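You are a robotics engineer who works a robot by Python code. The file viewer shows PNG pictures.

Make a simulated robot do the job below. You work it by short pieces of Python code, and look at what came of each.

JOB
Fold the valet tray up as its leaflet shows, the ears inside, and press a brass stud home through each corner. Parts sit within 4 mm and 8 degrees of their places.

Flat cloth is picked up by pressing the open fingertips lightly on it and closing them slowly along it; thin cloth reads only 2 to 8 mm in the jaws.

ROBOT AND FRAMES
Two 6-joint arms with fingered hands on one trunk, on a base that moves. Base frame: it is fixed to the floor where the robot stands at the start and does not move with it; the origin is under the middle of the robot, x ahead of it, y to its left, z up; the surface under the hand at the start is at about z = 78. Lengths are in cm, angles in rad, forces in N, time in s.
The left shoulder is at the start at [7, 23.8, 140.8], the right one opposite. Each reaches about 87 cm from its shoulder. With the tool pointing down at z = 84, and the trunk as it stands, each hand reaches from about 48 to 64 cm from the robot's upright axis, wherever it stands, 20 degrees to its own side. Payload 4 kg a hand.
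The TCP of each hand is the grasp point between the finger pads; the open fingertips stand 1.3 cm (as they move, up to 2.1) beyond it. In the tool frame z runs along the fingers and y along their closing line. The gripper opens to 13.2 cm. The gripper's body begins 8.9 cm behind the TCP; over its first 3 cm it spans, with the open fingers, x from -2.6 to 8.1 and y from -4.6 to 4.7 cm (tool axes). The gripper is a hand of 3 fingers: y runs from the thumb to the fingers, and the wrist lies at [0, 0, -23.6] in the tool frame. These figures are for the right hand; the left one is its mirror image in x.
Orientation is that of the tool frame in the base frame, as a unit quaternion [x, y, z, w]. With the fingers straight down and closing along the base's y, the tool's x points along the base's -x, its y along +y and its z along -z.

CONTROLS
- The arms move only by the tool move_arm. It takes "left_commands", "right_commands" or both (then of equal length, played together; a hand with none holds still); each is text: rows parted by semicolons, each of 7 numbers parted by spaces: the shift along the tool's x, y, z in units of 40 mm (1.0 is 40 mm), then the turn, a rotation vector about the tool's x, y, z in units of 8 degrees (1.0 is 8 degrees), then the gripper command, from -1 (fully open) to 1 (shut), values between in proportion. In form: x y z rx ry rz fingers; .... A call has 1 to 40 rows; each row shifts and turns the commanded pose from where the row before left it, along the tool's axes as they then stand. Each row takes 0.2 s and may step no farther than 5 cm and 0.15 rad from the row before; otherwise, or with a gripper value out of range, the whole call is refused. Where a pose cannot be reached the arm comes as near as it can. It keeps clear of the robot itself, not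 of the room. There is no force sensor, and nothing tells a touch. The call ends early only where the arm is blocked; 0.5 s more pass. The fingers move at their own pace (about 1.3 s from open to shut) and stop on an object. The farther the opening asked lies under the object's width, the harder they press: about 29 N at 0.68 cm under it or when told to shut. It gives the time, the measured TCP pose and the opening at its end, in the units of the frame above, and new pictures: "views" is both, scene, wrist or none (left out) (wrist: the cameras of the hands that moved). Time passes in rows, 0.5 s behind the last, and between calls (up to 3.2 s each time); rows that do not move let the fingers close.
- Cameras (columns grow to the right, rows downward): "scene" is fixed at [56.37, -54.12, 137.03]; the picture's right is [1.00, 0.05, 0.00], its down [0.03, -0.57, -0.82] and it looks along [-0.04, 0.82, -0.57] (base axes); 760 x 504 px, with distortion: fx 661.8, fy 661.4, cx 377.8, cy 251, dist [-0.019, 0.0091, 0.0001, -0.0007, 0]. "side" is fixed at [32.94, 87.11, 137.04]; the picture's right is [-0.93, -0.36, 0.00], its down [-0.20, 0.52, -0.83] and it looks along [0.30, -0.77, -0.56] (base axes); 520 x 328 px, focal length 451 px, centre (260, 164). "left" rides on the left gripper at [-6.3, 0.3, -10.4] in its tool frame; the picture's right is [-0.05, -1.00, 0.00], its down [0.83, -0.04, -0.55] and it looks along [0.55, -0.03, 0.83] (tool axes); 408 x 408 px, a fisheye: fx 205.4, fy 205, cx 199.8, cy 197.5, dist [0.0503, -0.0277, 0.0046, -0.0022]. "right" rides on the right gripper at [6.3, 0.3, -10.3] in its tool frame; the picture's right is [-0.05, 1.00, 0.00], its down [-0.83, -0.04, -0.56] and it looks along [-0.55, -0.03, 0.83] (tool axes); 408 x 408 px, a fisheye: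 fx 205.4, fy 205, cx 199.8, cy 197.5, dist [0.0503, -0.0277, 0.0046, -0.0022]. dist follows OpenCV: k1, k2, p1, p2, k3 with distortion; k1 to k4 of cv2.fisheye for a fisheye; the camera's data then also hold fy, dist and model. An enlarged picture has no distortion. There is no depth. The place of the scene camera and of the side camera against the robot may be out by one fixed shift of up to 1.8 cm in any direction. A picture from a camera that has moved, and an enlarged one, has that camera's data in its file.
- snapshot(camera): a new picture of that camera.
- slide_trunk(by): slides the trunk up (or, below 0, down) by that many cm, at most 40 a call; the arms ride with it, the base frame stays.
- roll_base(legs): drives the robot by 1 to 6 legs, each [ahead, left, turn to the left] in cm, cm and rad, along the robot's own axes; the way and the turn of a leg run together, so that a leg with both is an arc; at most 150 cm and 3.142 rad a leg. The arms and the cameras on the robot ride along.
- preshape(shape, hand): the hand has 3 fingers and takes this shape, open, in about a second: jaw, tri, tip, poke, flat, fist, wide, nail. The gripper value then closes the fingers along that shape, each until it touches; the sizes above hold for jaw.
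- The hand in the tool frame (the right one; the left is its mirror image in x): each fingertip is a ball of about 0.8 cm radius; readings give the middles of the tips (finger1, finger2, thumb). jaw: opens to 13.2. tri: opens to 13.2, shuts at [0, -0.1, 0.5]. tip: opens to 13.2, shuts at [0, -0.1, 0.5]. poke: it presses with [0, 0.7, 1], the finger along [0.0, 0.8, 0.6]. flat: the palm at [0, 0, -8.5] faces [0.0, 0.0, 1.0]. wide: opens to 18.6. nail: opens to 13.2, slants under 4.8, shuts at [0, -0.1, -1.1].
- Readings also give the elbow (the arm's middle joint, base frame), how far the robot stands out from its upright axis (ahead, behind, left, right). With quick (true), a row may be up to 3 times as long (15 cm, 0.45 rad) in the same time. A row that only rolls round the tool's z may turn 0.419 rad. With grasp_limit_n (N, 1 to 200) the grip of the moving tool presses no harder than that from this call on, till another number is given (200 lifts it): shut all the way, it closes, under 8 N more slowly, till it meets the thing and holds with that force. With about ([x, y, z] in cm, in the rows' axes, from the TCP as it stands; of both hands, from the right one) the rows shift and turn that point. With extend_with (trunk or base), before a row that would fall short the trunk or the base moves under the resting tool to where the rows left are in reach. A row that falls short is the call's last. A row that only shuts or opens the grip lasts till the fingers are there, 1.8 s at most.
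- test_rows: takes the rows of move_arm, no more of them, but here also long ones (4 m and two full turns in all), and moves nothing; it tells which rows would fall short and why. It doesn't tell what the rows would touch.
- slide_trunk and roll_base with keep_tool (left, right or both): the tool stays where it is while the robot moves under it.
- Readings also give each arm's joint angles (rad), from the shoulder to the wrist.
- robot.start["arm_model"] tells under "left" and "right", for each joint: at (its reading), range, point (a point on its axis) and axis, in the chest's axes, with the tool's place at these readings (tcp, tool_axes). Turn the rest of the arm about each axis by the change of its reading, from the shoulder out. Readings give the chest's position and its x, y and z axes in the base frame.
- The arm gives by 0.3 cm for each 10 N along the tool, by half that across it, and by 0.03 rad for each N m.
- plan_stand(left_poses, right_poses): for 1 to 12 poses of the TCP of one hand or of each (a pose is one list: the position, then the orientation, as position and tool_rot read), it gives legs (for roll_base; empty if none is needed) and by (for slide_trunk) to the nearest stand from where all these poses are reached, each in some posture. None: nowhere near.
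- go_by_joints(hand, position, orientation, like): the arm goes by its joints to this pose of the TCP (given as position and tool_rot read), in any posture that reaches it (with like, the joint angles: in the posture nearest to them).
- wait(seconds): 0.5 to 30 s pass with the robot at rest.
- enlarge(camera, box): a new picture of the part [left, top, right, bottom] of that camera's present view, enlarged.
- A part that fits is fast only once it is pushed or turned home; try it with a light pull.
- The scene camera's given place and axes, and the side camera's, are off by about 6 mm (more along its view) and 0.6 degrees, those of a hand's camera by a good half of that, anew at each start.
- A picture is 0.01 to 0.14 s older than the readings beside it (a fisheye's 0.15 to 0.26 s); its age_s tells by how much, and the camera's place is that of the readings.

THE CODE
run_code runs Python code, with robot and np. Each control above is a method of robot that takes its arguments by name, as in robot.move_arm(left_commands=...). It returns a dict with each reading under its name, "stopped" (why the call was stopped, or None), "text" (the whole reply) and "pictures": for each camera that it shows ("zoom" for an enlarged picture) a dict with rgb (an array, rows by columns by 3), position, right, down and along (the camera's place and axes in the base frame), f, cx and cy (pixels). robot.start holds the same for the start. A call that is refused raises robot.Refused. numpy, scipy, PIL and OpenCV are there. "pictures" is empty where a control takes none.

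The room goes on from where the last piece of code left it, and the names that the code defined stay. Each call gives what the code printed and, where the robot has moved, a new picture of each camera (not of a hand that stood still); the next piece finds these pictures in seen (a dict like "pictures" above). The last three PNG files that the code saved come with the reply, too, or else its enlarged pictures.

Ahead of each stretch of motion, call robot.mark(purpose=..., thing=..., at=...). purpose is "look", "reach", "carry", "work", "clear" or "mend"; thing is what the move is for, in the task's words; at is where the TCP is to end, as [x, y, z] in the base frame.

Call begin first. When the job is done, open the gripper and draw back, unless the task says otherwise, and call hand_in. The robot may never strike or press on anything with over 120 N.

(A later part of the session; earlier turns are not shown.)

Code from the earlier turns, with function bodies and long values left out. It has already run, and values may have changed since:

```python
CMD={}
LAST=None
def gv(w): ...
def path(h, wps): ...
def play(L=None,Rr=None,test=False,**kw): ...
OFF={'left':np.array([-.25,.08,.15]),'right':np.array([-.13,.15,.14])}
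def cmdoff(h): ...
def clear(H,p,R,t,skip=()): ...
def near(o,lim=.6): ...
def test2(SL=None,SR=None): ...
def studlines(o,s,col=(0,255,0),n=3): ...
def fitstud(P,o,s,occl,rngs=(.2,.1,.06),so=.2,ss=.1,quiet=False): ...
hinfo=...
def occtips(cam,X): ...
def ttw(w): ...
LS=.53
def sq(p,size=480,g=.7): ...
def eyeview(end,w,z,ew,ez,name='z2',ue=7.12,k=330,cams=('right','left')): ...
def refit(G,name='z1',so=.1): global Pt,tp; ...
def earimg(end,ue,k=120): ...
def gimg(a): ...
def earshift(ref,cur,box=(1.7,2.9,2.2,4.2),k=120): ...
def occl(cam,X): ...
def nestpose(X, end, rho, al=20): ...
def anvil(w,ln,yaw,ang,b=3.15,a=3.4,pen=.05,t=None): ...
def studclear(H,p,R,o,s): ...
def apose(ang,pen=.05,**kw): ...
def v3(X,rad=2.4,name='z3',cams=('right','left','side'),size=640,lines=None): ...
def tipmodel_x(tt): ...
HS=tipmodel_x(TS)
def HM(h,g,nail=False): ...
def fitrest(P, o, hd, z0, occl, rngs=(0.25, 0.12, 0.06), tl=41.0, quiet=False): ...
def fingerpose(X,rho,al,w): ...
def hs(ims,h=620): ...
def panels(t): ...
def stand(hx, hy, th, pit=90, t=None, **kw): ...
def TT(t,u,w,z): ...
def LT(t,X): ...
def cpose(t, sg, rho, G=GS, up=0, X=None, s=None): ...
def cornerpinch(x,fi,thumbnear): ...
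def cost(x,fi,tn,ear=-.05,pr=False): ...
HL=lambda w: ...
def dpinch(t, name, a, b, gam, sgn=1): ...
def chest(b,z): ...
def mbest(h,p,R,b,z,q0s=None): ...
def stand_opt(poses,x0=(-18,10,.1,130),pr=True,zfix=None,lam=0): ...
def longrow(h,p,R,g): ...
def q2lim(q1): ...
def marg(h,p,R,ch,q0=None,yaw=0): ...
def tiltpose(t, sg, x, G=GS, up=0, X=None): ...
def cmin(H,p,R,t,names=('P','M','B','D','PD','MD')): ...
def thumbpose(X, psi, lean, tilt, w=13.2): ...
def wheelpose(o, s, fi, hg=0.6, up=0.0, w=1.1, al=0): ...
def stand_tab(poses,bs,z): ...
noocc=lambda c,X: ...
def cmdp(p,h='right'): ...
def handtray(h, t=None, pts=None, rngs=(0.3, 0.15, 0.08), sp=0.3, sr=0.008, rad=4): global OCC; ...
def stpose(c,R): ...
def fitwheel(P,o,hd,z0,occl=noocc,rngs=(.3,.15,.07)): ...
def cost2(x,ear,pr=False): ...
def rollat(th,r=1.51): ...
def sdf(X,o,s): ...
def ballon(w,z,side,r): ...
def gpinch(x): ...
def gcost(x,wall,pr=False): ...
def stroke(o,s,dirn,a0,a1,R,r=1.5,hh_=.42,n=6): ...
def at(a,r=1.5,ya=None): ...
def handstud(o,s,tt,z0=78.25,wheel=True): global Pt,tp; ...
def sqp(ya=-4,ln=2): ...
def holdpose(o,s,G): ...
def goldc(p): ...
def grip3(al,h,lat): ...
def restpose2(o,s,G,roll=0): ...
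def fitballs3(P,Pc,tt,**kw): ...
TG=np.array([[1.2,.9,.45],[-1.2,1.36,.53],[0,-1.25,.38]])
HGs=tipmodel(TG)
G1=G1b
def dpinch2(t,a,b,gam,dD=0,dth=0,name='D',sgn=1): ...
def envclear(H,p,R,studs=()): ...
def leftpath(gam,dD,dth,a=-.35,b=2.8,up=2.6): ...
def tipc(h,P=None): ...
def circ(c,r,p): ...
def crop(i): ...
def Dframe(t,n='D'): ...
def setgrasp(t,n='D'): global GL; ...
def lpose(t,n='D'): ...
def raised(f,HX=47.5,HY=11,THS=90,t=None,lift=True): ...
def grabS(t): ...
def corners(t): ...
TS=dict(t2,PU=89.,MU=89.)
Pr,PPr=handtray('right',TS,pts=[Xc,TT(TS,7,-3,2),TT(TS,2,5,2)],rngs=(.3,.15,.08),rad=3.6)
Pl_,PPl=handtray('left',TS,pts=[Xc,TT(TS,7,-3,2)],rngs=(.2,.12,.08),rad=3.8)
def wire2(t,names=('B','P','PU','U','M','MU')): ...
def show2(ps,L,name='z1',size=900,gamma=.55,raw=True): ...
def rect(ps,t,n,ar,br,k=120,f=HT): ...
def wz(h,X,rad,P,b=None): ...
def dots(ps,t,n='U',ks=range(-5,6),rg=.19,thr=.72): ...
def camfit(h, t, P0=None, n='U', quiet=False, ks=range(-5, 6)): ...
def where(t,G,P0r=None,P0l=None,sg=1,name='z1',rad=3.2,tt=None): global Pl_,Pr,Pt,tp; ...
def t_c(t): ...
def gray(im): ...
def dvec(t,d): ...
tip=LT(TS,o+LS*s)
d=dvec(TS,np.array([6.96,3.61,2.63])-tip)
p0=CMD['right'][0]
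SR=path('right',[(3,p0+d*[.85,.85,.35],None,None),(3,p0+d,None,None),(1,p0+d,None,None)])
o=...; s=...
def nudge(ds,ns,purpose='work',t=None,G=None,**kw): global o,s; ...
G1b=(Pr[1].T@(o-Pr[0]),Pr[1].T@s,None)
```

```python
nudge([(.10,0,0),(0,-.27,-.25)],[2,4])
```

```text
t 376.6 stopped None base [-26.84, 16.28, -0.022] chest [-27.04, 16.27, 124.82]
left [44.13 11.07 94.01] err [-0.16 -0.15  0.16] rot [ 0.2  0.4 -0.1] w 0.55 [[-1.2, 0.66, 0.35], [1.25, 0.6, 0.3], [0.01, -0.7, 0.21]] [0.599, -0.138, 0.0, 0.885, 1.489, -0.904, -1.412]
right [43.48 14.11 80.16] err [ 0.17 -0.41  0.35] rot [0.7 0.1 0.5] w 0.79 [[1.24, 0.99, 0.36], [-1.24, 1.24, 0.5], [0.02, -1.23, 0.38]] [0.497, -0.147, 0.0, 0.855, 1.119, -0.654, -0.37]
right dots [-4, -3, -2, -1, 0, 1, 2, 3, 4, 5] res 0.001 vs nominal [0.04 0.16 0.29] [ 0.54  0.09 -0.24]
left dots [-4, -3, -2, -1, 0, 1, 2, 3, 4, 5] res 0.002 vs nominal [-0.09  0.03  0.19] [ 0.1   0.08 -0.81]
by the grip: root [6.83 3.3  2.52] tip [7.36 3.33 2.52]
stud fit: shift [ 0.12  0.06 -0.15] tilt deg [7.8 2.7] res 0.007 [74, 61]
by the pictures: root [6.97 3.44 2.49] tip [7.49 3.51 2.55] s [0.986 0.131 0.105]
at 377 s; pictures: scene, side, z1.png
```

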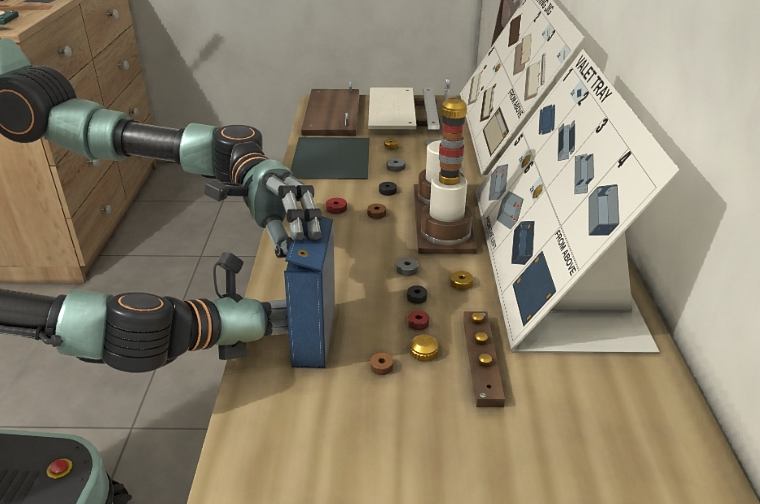

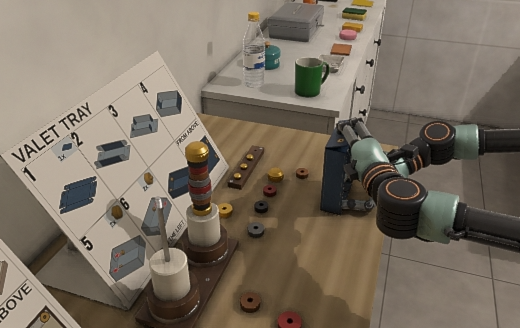

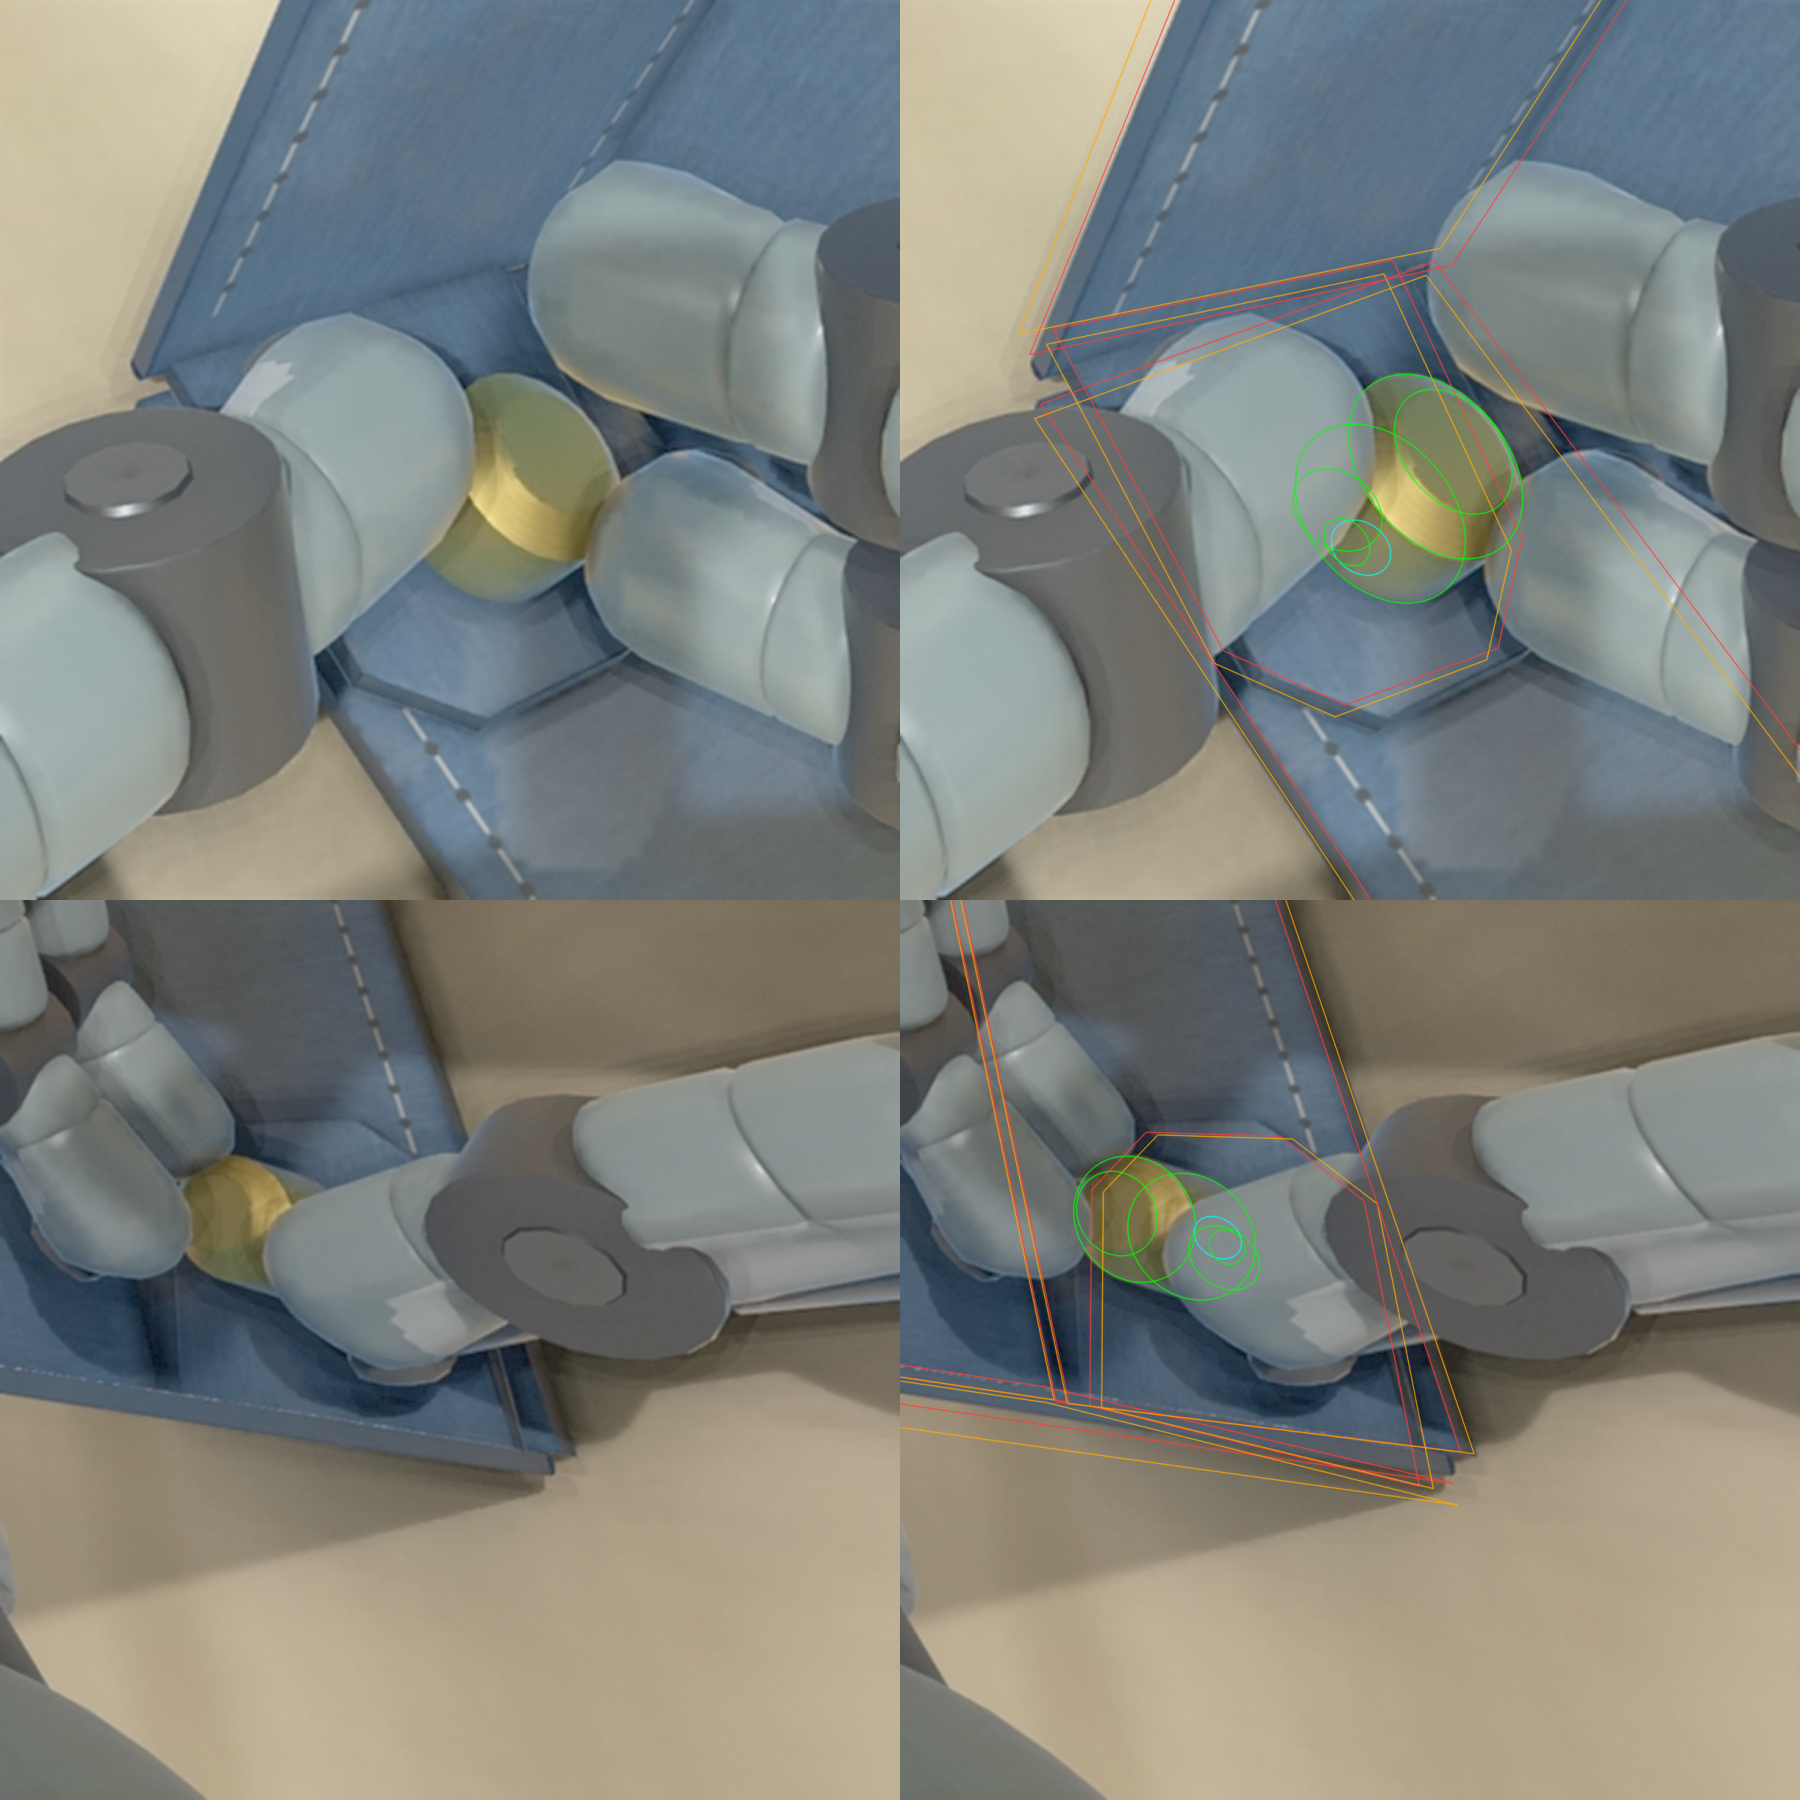

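```python
def rtips(): return np.array(LAST['right_fingertips'])
tt=TG+(rtips()-np.array([[1.17,.95,.33],[-1.17,1.37,.52],[.02,-1.23,.38]]))*[0,1,1];tp=tt@Pr[1].T+Pr[0];Pt=Pr
ps=[wz('right',o-.5*s,1.9,Pr),wz('left',o-.5*s,1.9,Pl_)]
for k in range(2):
    o,s=fitstud(ps,o,s,occtips,rngs=(.1,.06,.04),so=.3,ss=.2);print('root',LT(TS,o),'tip',LT(TS,o+LS*s),'s',(LT(TS,t_c(TS)+10*s)/10).round(3))
print(hinfo(tp,o,s),LT(TS,tp))
TS2=dict(TS,P=87.3,PU=90)
show2(ps,wire2(TS2)+studlines(o,s,n=4)+[(circ(x,r_,ps[0]),(255,255,0)) for x,r_ in zip(tp,(.76,.76,.87))])
```

```text
stud fit: shift [ 0. -0. -0.] tilt deg [0.8 0.7] res 0.007 [69, 57]
root [6.96 3.45 2.49] tip [7.49 3.52 2.56] s [0.983 0.146 0.116]
stud fit: shift [ 0. -0. -0.] tilt deg [-0.  0.] res 0.007 [69, 57]
root [6.96 3.45 2.49] tip [7.49 3.52 2.56] s [0.983 0.146 0.116]
('h finger,thumb', array([1.24, 0.65]), 'radial', array([1.27, 1.58]), 'lateral', 0.46, array([0.71, 0.71, 0.01])) [[4.12 3.61 2.3 ]
 [5.98 2.13 1.83]
 [6.06 4.04 3.82]]
at 377 s; pictures: z1.png
```

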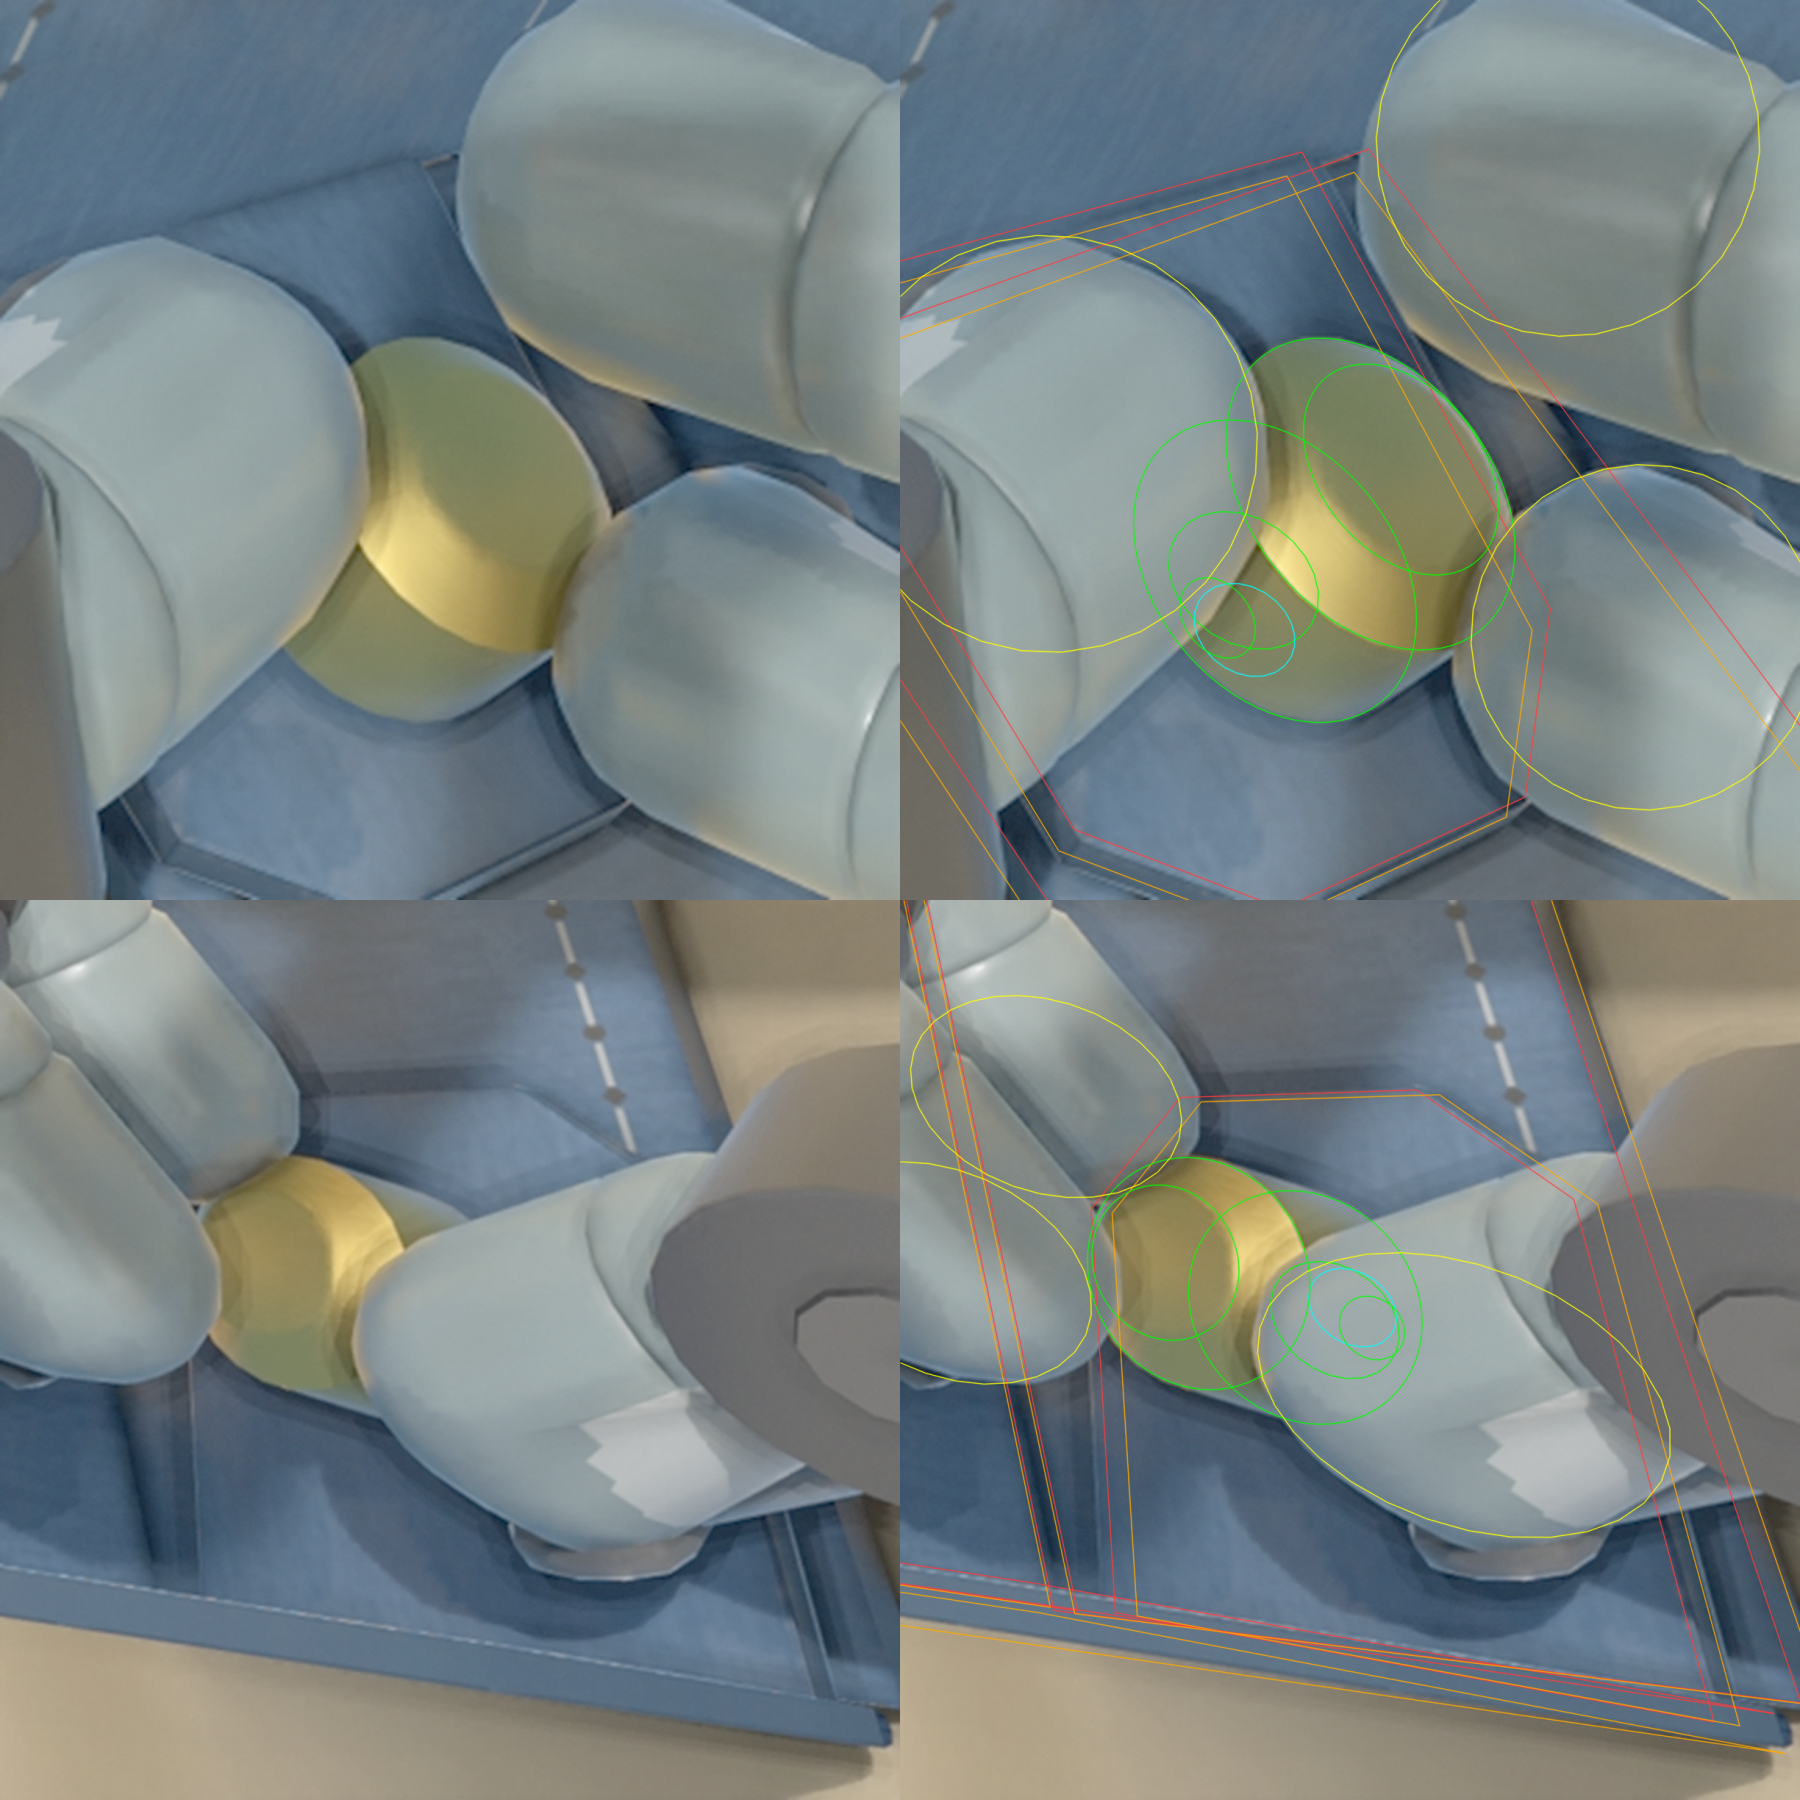

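```python
oS,sS=o.copy(),s.copy()
print([ (n,HS[0][HS[2]==n].round(2),HS[1][HS[2]==n]) for n in('f-1ball','f+1ball','Tball')])
p0=CMD['right'][0];d=dvec(TS,np.array([-.14,0,0]))
SR=path('right',[(3,p0+d,None,gv(1.4)),(2,None,None,None)])
if test2(SR=SR):
    robot.mark(purpose='work',thing='brass stud',at=[float(v) for v in p0+d+OFF['right']])
    play(None,SR)
def look(t,o,s,d=np.zeros(3),sg=1,rad=2.2,extra=None):
    global Pr,Pl_,Pt,tp,tt
    Pr=camfit('right',t,(Pr[0]+d,Pr[1]));Pl_=camfit('left',t,Pl_);Pt=Pr
    tt=rtips()+[0,0,.02];tp=tt@Pr[1].T+Pr[0]
    ps=[wz('right',o-.5*s,rad,Pr),wz('left',o-.5*s,rad,Pl_)]
    for k in range(2):
        o,s=fitstud(ps,o,s,occtips,rngs=(.2,.12,.06) if k==0 else(.08,.05),so=.3,ss=.2)
    print('root',LT(t,o),'tip',LT(t,o+LS*s),'s',(LT(t,t_c(t)+10*s)/10).round(3),'balls',LT(t,tp).tolist())
    show2(ps,wire2(t)+studlines(o,s,n=4));return o,s
TS=dict(TS,P=87.5,PU=90)
o,s=look(TS,oS,sS,d)
```

```text
[('f-1ball', array([[-1.2 , -0.05,  0.25]]), array([0.76])), ('f+1ball', array([[1.2, 0.1, 0.3]]), array([0.76])), ('Tball', array([[0.  , 0.05, 0.16]]), array([0.87]))]
t 378.2 stopped None base [-26.84, 16.28, -0.022] chest [-27.03, 16.26, 124.82]
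left [44.13 11.07 94.01] err [-0.16 -0.15  0.16] rot [ 0.2  0.4 -0.1] w 0.55 [[-1.2, 0.66, 0.35], [1.25, 0.6, 0.3], [0.01, -0.7, 0.21]] [0.599, -0.138, 0.0, 0.887, 1.489, -0.904, -1.412]
right [43.61 14.04 80.26] err [ 0.3  -0.48  0.31] rot [0.7 0.1 0.5] w 1.25 [[1.15, 1.17, 0.41], [-1.2, 1.38, 0.43], [0.01, -1.48, 0.44]] [0.496, -0.147, 0.0, 0.859, 1.114, -0.656, -0.365]
right dots [-4, -3, -2, -1, 0, 1, 2, 3, 4, 5] res 0.002 vs nominal [0.05 0.06 0.25] [ 0.55  0.09 -0.13]
left dots [-4, -3, -2, -1, 0, 1, 2, 3, 4, 5] res 0.001 vs nominal [-0.1   0.04  0.18] [ 0.05  0.09 -0.72]
stud fit: shift [ 0.01 -0.   -0.03] tilt deg [-0.7 -1.1] res 0.006 [95, 83]
stud fit: shift [ 0.  0. -0.] tilt deg [-0. -0.] res 0.006 [95, 84]
root [6.99 3.43 2.48] tip [7.52 3.49 2.53] s [0.986 0.124 0.109] balls [[3.94, 3.33, 2.14], [5.79, 1.91, 1.74], [6.08, 4.12, 3.91]]
at 378 s; pictures: scene, right, side, z1.png
```

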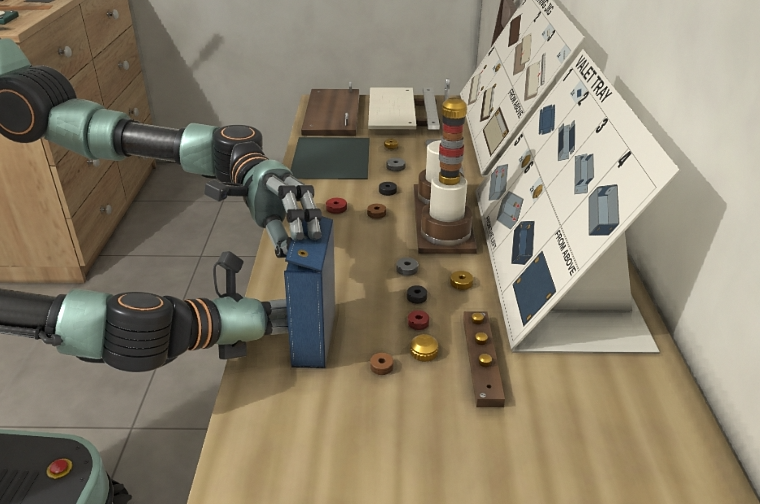

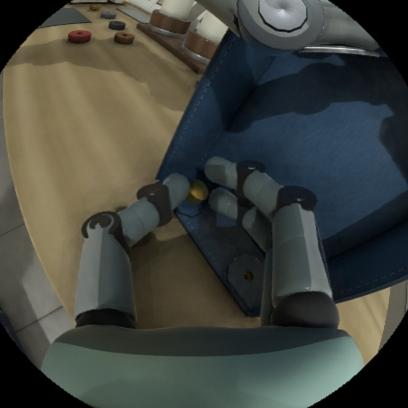

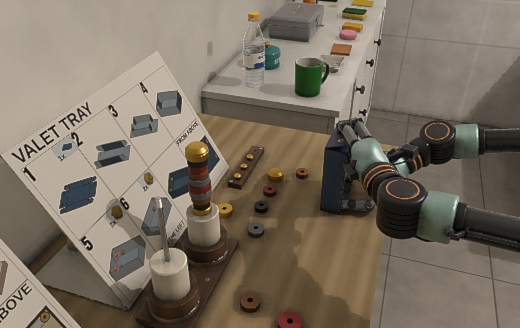

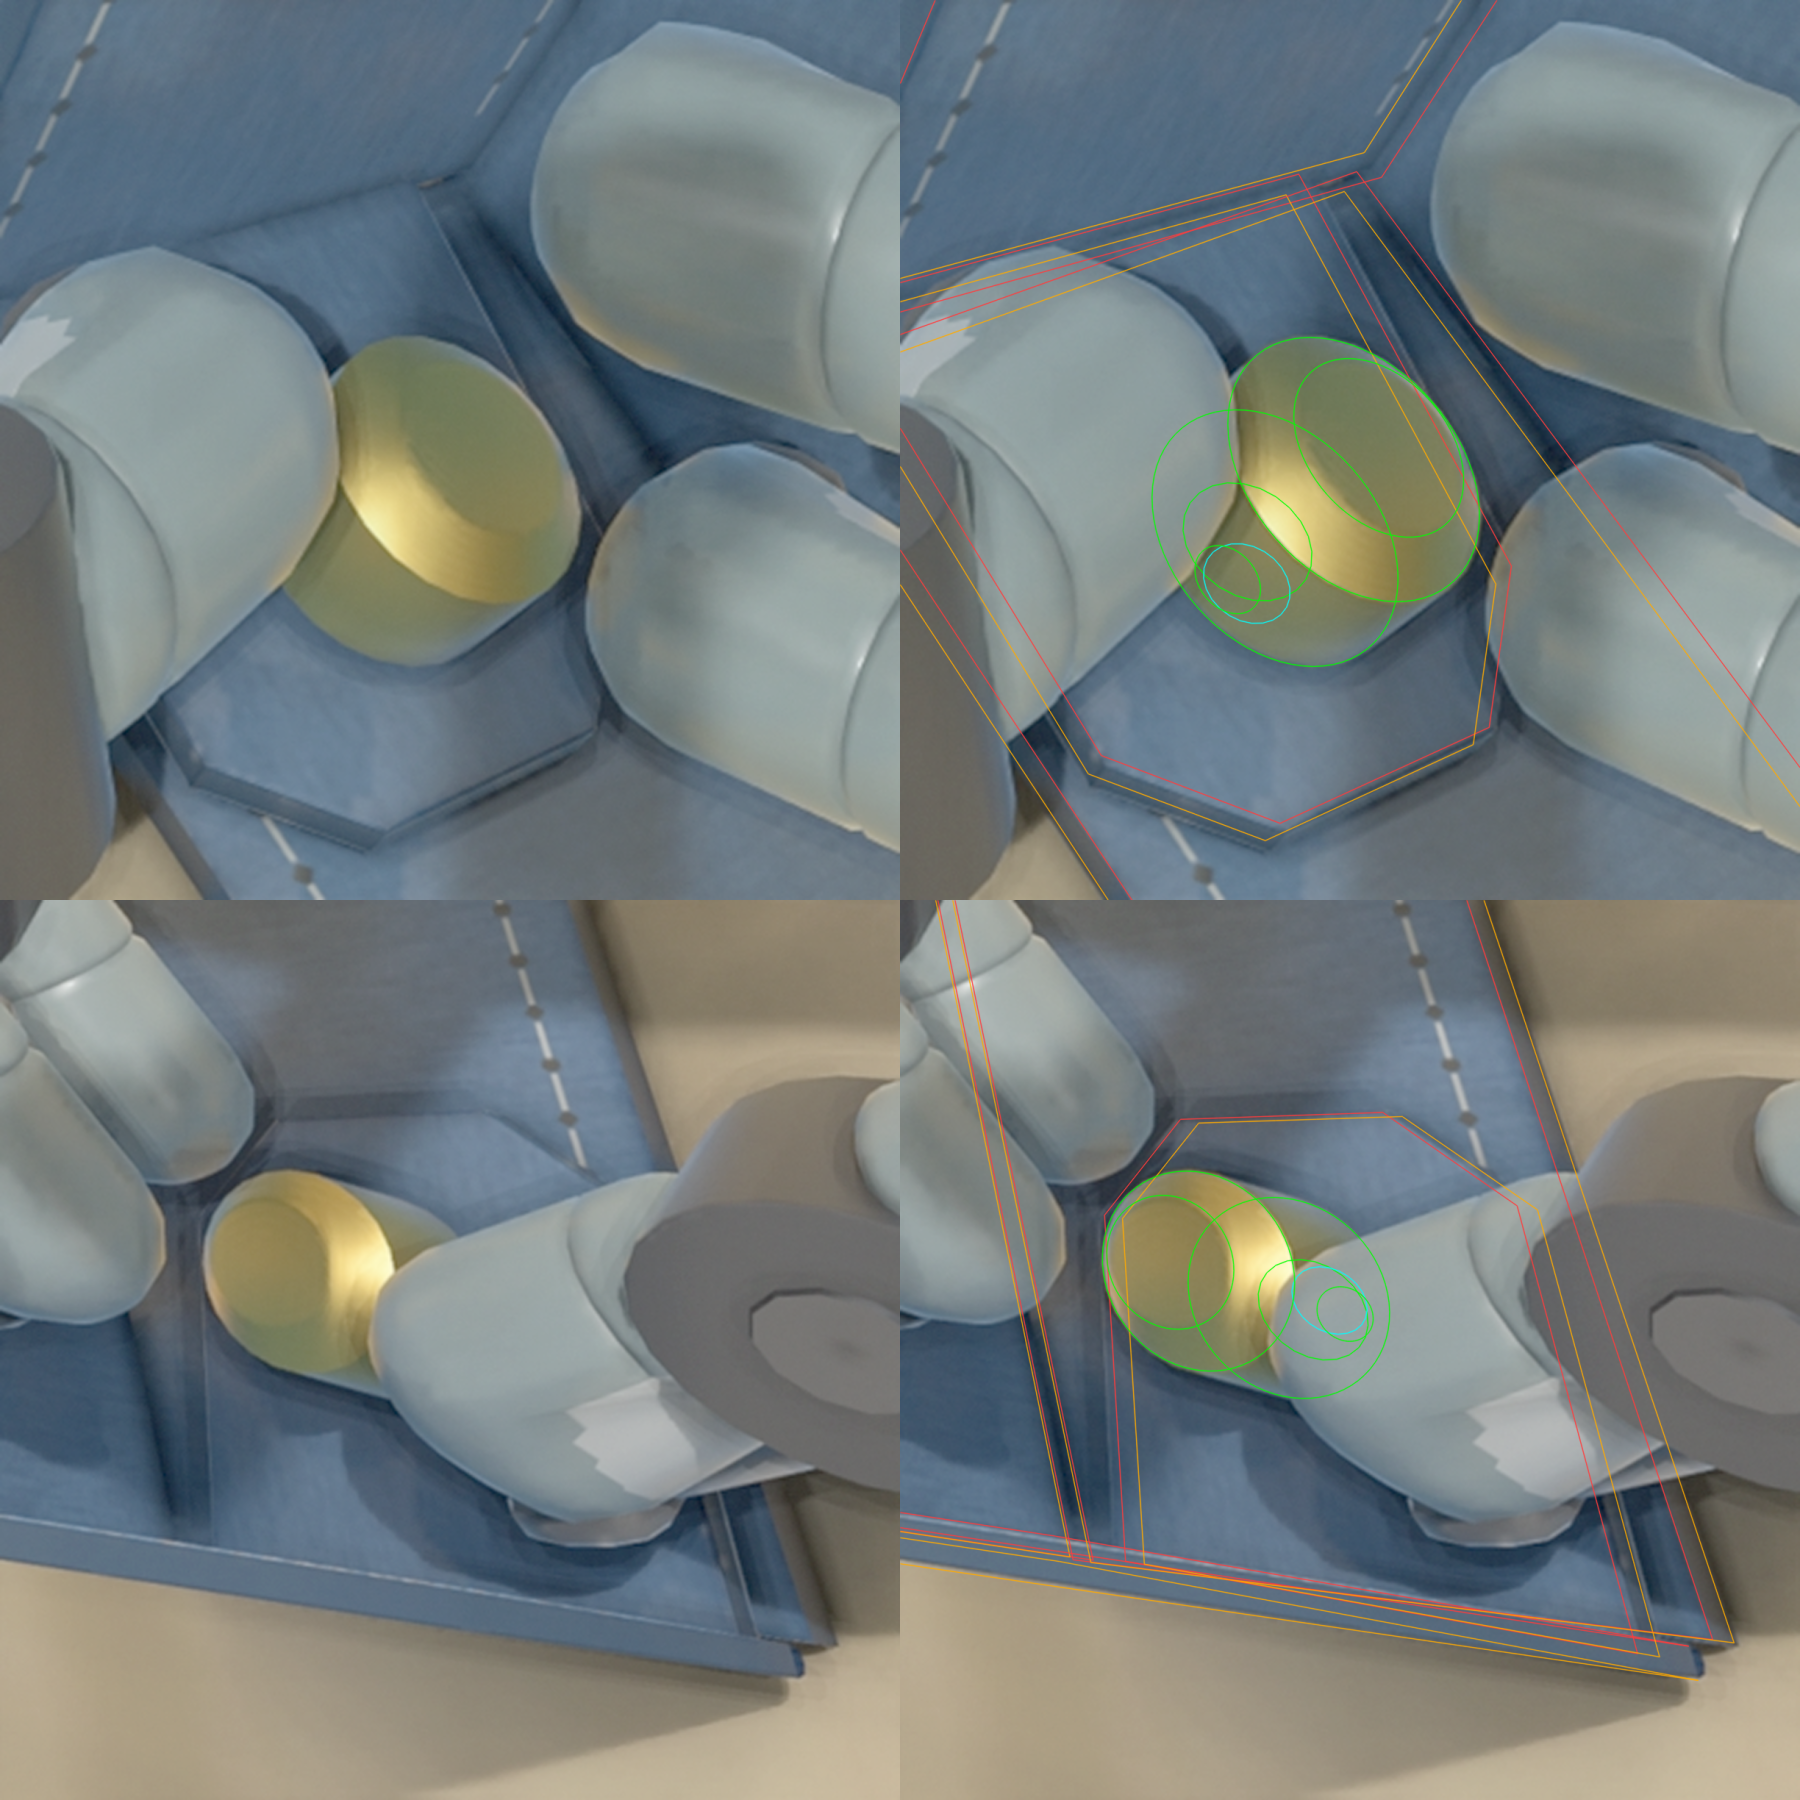

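```python
oS,sS=o.copy(),s.copy()
FB=np.array([-1.2,-.05,.25])
def presspose(t,C,hd,pit,ro):
    # shut tips; the lower finger's ball at C; ro: how far the closing line rises toward the fingers
    hd,pit,ro=np.radians([hd,pit,ro]);z=np.array([np.cos(hd)*np.cos(pit),np.sin(hd)*np.cos(pit),-np.sin(pit)]);y0=np.array([np.sin(hd),-np.cos(hd),0]);x0=np.cross(y0,z)
    y=y0*np.cos(ro)+x0*np.sin(ro);R=np.stack([np.cross(y,z),y,z],1);return C-R@FB,R
R_=Pr[1];print('now',np.degrees([np.arctan2(R_[1,2],R_[0,2]),np.arcsin(-R_[2,2]),np.arcsin(R_[2,1]/np.hypot(R_[0,2],R_[1,2]))]),R_[2].round(2))
C=TT(TS,6.12-.76,3.4,2.5)
for hd in(36,40,44):
  for pit in(18,24):
    for ro in(0,10,20,30):
        p,R=presspose(TS,C,hd,pit,ro);c=clear(HS,p,R,dict(TS,P=89));m=marg('right',p,R,LAST['chest position'],LAST['right_joint angles'],LAST['robot x, y, heading'][2])[0]
        print(hd,pit,ro,R[2].round(2),near(c,.9),round(m,2))
```

```text
now [41.68409454 21.05961089 28.35718021] [ 0.82  0.44 -0.36]
36 18 0 [ 0.95  0.   -0.31] {'B': (0.65, 'f+1mid'), 'P': (0.87, 'Tmid')} 0.02
36 18 10 [ 0.94  0.17 -0.31] {'B': (0.85, 'f+1mid'), 'P': (0.6, 'f+1ball')} 0.01
36 18 20 [ 0.89  0.33 -0.31] {'P': (0.29, 'f+1ball')} 0.01
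36 18 30 [ 0.82  0.48 -0.31] {'P': (0.01, 'f+1ball')} 0.0
36 24 0 [ 0.91  0.   -0.41] {'B': (0.43, 'f+1mid'), 'P': (0.76, 'Tmid')} 0.0
36 24 10 [ 0.9   0.16 -0.41] {'B': (0.61, 'f+1mid'), 'P': (0.46, 'f+1ball')} -0.0
36 24 20 [ 0.86  0.31 -0.41] {'B': (0.83, 'f+1mid'), 'P': (0.15, 'f+1ball')} -0.0
36 24 30 [ 0.79  0.46 -0.41] {'P': (-0.11, 'f+1ball')} -0.01
40 18 0 [ 0.95  0.   -0.31] {'B': (0.53, 'f+1mid'), 'P': (0.88, 'Tnail')} 0.05
40 18 10 [ 0.94  0.17 -0.31] {'B': (0.76, 'f+1mid'), 'P': (0.57, 'f+1ball')} 0.05
40 18 20 [ 0.89  0.33 -0.31] {'P': (0.28, 'f+1ball')} 0.05
40 18 30 [ 0.82  0.48 -0.31] {'P': (-0.01, 'f+1nail')} 0.04
40 24 0 [ 0.91  0.   -0.41] {'B': (0.32, 'f+1mid'), 'P': (0.72, 'f+1ball')} 0.04
40 24 10 [ 0.9   0.16 -0.41] {'B': (0.53, 'f+1mid'), 'P': (0.42, 'f+1ball')} 0.04
40 24 20 [ 0.86  0.31 -0.41] {'B': (0.79, 'f+1mid'), 'P': (0.13, 'f+1ball')} 0.03
40 24 30 [ 0.79  0.46 -0.41] {'P': (-0.12, 'f+1ball')} 0.03
44 18 0 [ 0.95  0.   -0.31] {'B': (0.41, 'f+1mid'), 'P': (0.83, 'f+1ball'), 'M': (0.88, 'f-1prox')} 0.09
44 18 10 [ 0.94  0.17 -0.31] {'B': (0.67, 'f+1mid'), 'P': (0.55, 'f+1ball')} 0.09
44 18 20 [ 0.89  0.33 -0.31] {'P': (0.25, 'f+1nail')} 0.08
44 18 30 [ 0.82  0.48 -0.31] {'P': (-0.03, 'f+1nail')} 0.08
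44 24 0 [ 0.91  0.   -0.41] {'B': (0.22, 'f+1mid'), 'P': (0.66, 'f+1ball')} 0.08
44 24 10 [ 0.9   0.16 -0.41] {'B': (0.45, 'f+1mid'), 'P': (0.38, 'f+1ball')} 0.07
44 24 20 [ 0.86  0.31 -0.41] {'B': (0.74, 'f+1mid'), 'P': (0.08, 'f+1nail')} 0.07
44 24 30 [ 0.79  0.46 -0.41] {'P': (-0.11, 'f+1ball')} 0.06
at 378 s; pictures: none, as the robot has not moved
```

```python
HOLD=False
top=oS-1.0*sS;print('top',LT(TS,top))
C=TT(TS,5.99-.76-.35,3.36,2.44)
pp,Rp=presspose(TS,C,43,18,9)
def rel(p,R):
    # a true pose (in the tray model's frame) as a command
    Q=CMD['right'][1]@Pr[1].T;return CMD['right'][0]+(p-Pr[0]),Q@R
pc,Rc=rel(pp,Rp);p0,R0=CMD['right']
up=dvec(TS,np.array([-1.,0,0]))
SR=path('right',[(3,p0+1.25*up+(pc-p0)*[.15,.15,0],None,gv(1.4)),(4,pc+.25*up,Rc,1),(2,pc,Rc,1),(1,pc,Rc,1)])
def true(p,R): Q=Pr[1]@CMD['right'][1].T;return Pr[0]+(p-CMD['right'][0]),Q@R
for p,R,g in SR:
    P_=true(p,R);out=[]
    for H in (HM('right',g),HS,HM('right',gv(1.3))):
        out.append((near(clear(H,*P_,TS),.35),studclear(H,*P_,oS,sS)))
    print(round(g,2),out)
```

```text
top [6.01 3.3  2.37]
0.79 [({'B': (0.3, 'f-1mid'), 'P': (0.3, 'Tnail')}, (0.31, 'Tball')), ({}, (-0.36, 'f-1ball')), ({'B': (0.33, 'f-1mid'), 'P': (0.33, 'Tnail')}, (0.28, 'Tball'))]
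0.79 [({'B': (0.26, 'f-1mid'), 'P': (0.27, 'Tnail')}, (0.53, 'Tball')), ({}, (-0.06, 'f-1ball')), ({'B': (0.29, 'f-1mid'), 'P': (0.3, 'Tnail')}, (0.51, 'Tball'))]
0.79 [({'B': (0.21, 'f-1mid'), 'P': (0.23, 'Tnail')}, (0.72, 'Tball')), ({}, (0.2, 'f-1ball')), ({'B': (0.23, 'f-1mid'), 'P': (0.25, 'Tnail')}, (0.71, 'Tball'))]
0.84 [({'B': (0.19, 'f-1mid'), 'P': (0.13, 'Tnail')}, (0.96, 'Tball')), ({}, (0.33, 'f-1ball')), ({'B': (0.14, 'f-1mid'), 'P': (0.08, 'Tnail')}, (0.98, 'Tball'))]
0.89 [({'B': (0.15, 'f-1mid'), 'P': (0.03, 'Tnail')}, (0.99, 'f-1ball')), ({}, (0.47, 'f-1ball')), ({'B': (-0.01, 'f-1mid'), 'P': (-0.07, 'Tnail')}, (1.2, 'f-1ball'))]
0.95 [({'B': (0.02, 'f+1mid'), 'P': (-0.03, 'Tnail')}, (0.89, 'f-1ball')), ({}, (0.57, 'f-1ball')), ({'B': (-0.24, 'f+1mid'), 'P': (-0.11, 'Tball')}, (1.19, 'f-1ball'))]
1.0 [({}, (0.58, 'f-1ball')), ({}, (0.58, 'f-1ball')), ({'B': (-0.37, 'f+1mid'), 'P': (-0.22, 'Tball')}, (1.1, 'f-1ball'))]
1.0 [({}, (0.46, 'f-1ball')), ({}, (0.46, 'f-1ball')), ({'B': (-0.37, 'f+1mid'), 'P': (-0.22, 'Tball')}, (0.99, 'f-1ball'))]
1.0 [({}, (0.34, 'f-1ball')), ({}, (0.34, 'f-1ball')), ({'B': (-0.37, 'f+1mid'), 'P': (-0.22, 'Tball')}, (0.88, 'f-1ball'))]
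1.0 [({}, (0.34, 'f-1ball')), ({}, (0.34, 'f-1ball')), ({'B': (-0.37, 'f+1mid'), 'P': (-0.22, 'Tball')}, (0.88, 'f-1ball'))]
at 378 s; pictures: none, as the robot has not moved
```

```python
SR=path('right',[(2,p0+1.15*up,None,gv(1.4)),(2,p0+1.55*up,None,1),(1,p0+1.58*up+(pc-p0)*[.1,.1,0],None,1),(3,pc+.2*up,Rc,1),(1,pc,Rc,1),(1,pc,Rc,1)])
w=9
for i,(p,R,g) in enumerate(SR):
    P_=true(p,R);H=HM('right',g);c=clear(H,*P_,TS);sc=studclear(H,*P_,oS,sS);print(round(g,2),near(c,.5),sc);w=min(w,sc[0],*[v[0] for v in c.values()])
if w>.15 and test2(SR=SR):
    robot.mark(purpose='reach',thing='head of the brass stud',at=[float(v) for v in pc+OFF['right']])
    Pn=true(pc,Rc);play(None,SR,grasp_limit_n=200);Pr=Pn
    o,s=look(TS,oS,sS,rad=2.6)
```

```text
0.79 {'B': (0.32, 'f-1mid'), 'P': (0.31, 'Tnail')} (0.4, 'Tball')
0.79 {'B': (0.32, 'f-1mid'), 'P': (0.31, 'Tnail')} (0.69, 'Tball')
0.89 {'P': (0.49, 'Tnail')} (0.84, 'Tball')
1.0 {} (0.51, 'f-1ball')
1.0 {} (0.52, 'f-1ball')
1.0 {} (0.49, 'f-1ball')
1.0 {} (0.53, 'f-1ball')
1.0 {} (0.54, 'f-1ball')
1.0 {} (0.34, 'f-1ball')
1.0 {} (0.34, 'f-1ball')
t 380.4 stopped None base [-26.84, 16.28, -0.022] chest [-27.0, 16.27, 124.82]
left [44.15 11.08 94.  ] err [-0.14 -0.14  0.15] rot [ 0.2  0.4 -0.1] w 0.55 [[-1.2, 0.66, 0.35], [1.25, 0.6, 0.3], [0.01, -0.7, 0.21]] [0.599, -0.138, 0.0, 0.887, 1.489, -0.904, -1.412]
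right [44.3  14.48 81.9 ] err [ 0.26 -0.55  0.37] rot [0.5 0.1 0.5] w 0.0 [[1.17, -0.04, 0.28], [-1.19, 0.16, 0.36], [-0.02, 0.08, 0.12]] [0.527, -0.143, 0.0, 0.827, 1.203, -0.668, -0.105]
right dots [-4, -3, -2, -1, 0, 1, 2, 3, 4] res 0.001 vs nominal [0.16 0.05 0.28] [0.49 0.09 0.01]
left dots [-4, -3, -2, -1, 0, 1, 2] res 0.002 vs nominal [-0.05  0.04  0.14] [-0.    0.09 -0.64]
stud fit: shift [ 0.03  0.05 -0.07] tilt deg [-0.6 -1.2] res 0.005 [52, 40]
stud fit: shift [-0.   -0.    0.01] tilt deg [-0.3  0.1] res 0.005 [53, 41]
root [7.06 3.46 2.44] tip [7.58 3.51 2.49] s [0.99  0.102 0.099] balls [[2.63, 4.13, 2.07], [4.84, 3.3, 2.1], [3.68, 3.56, 2.2]]
at 380 s; pictures: scene, right, side, z1.png
```

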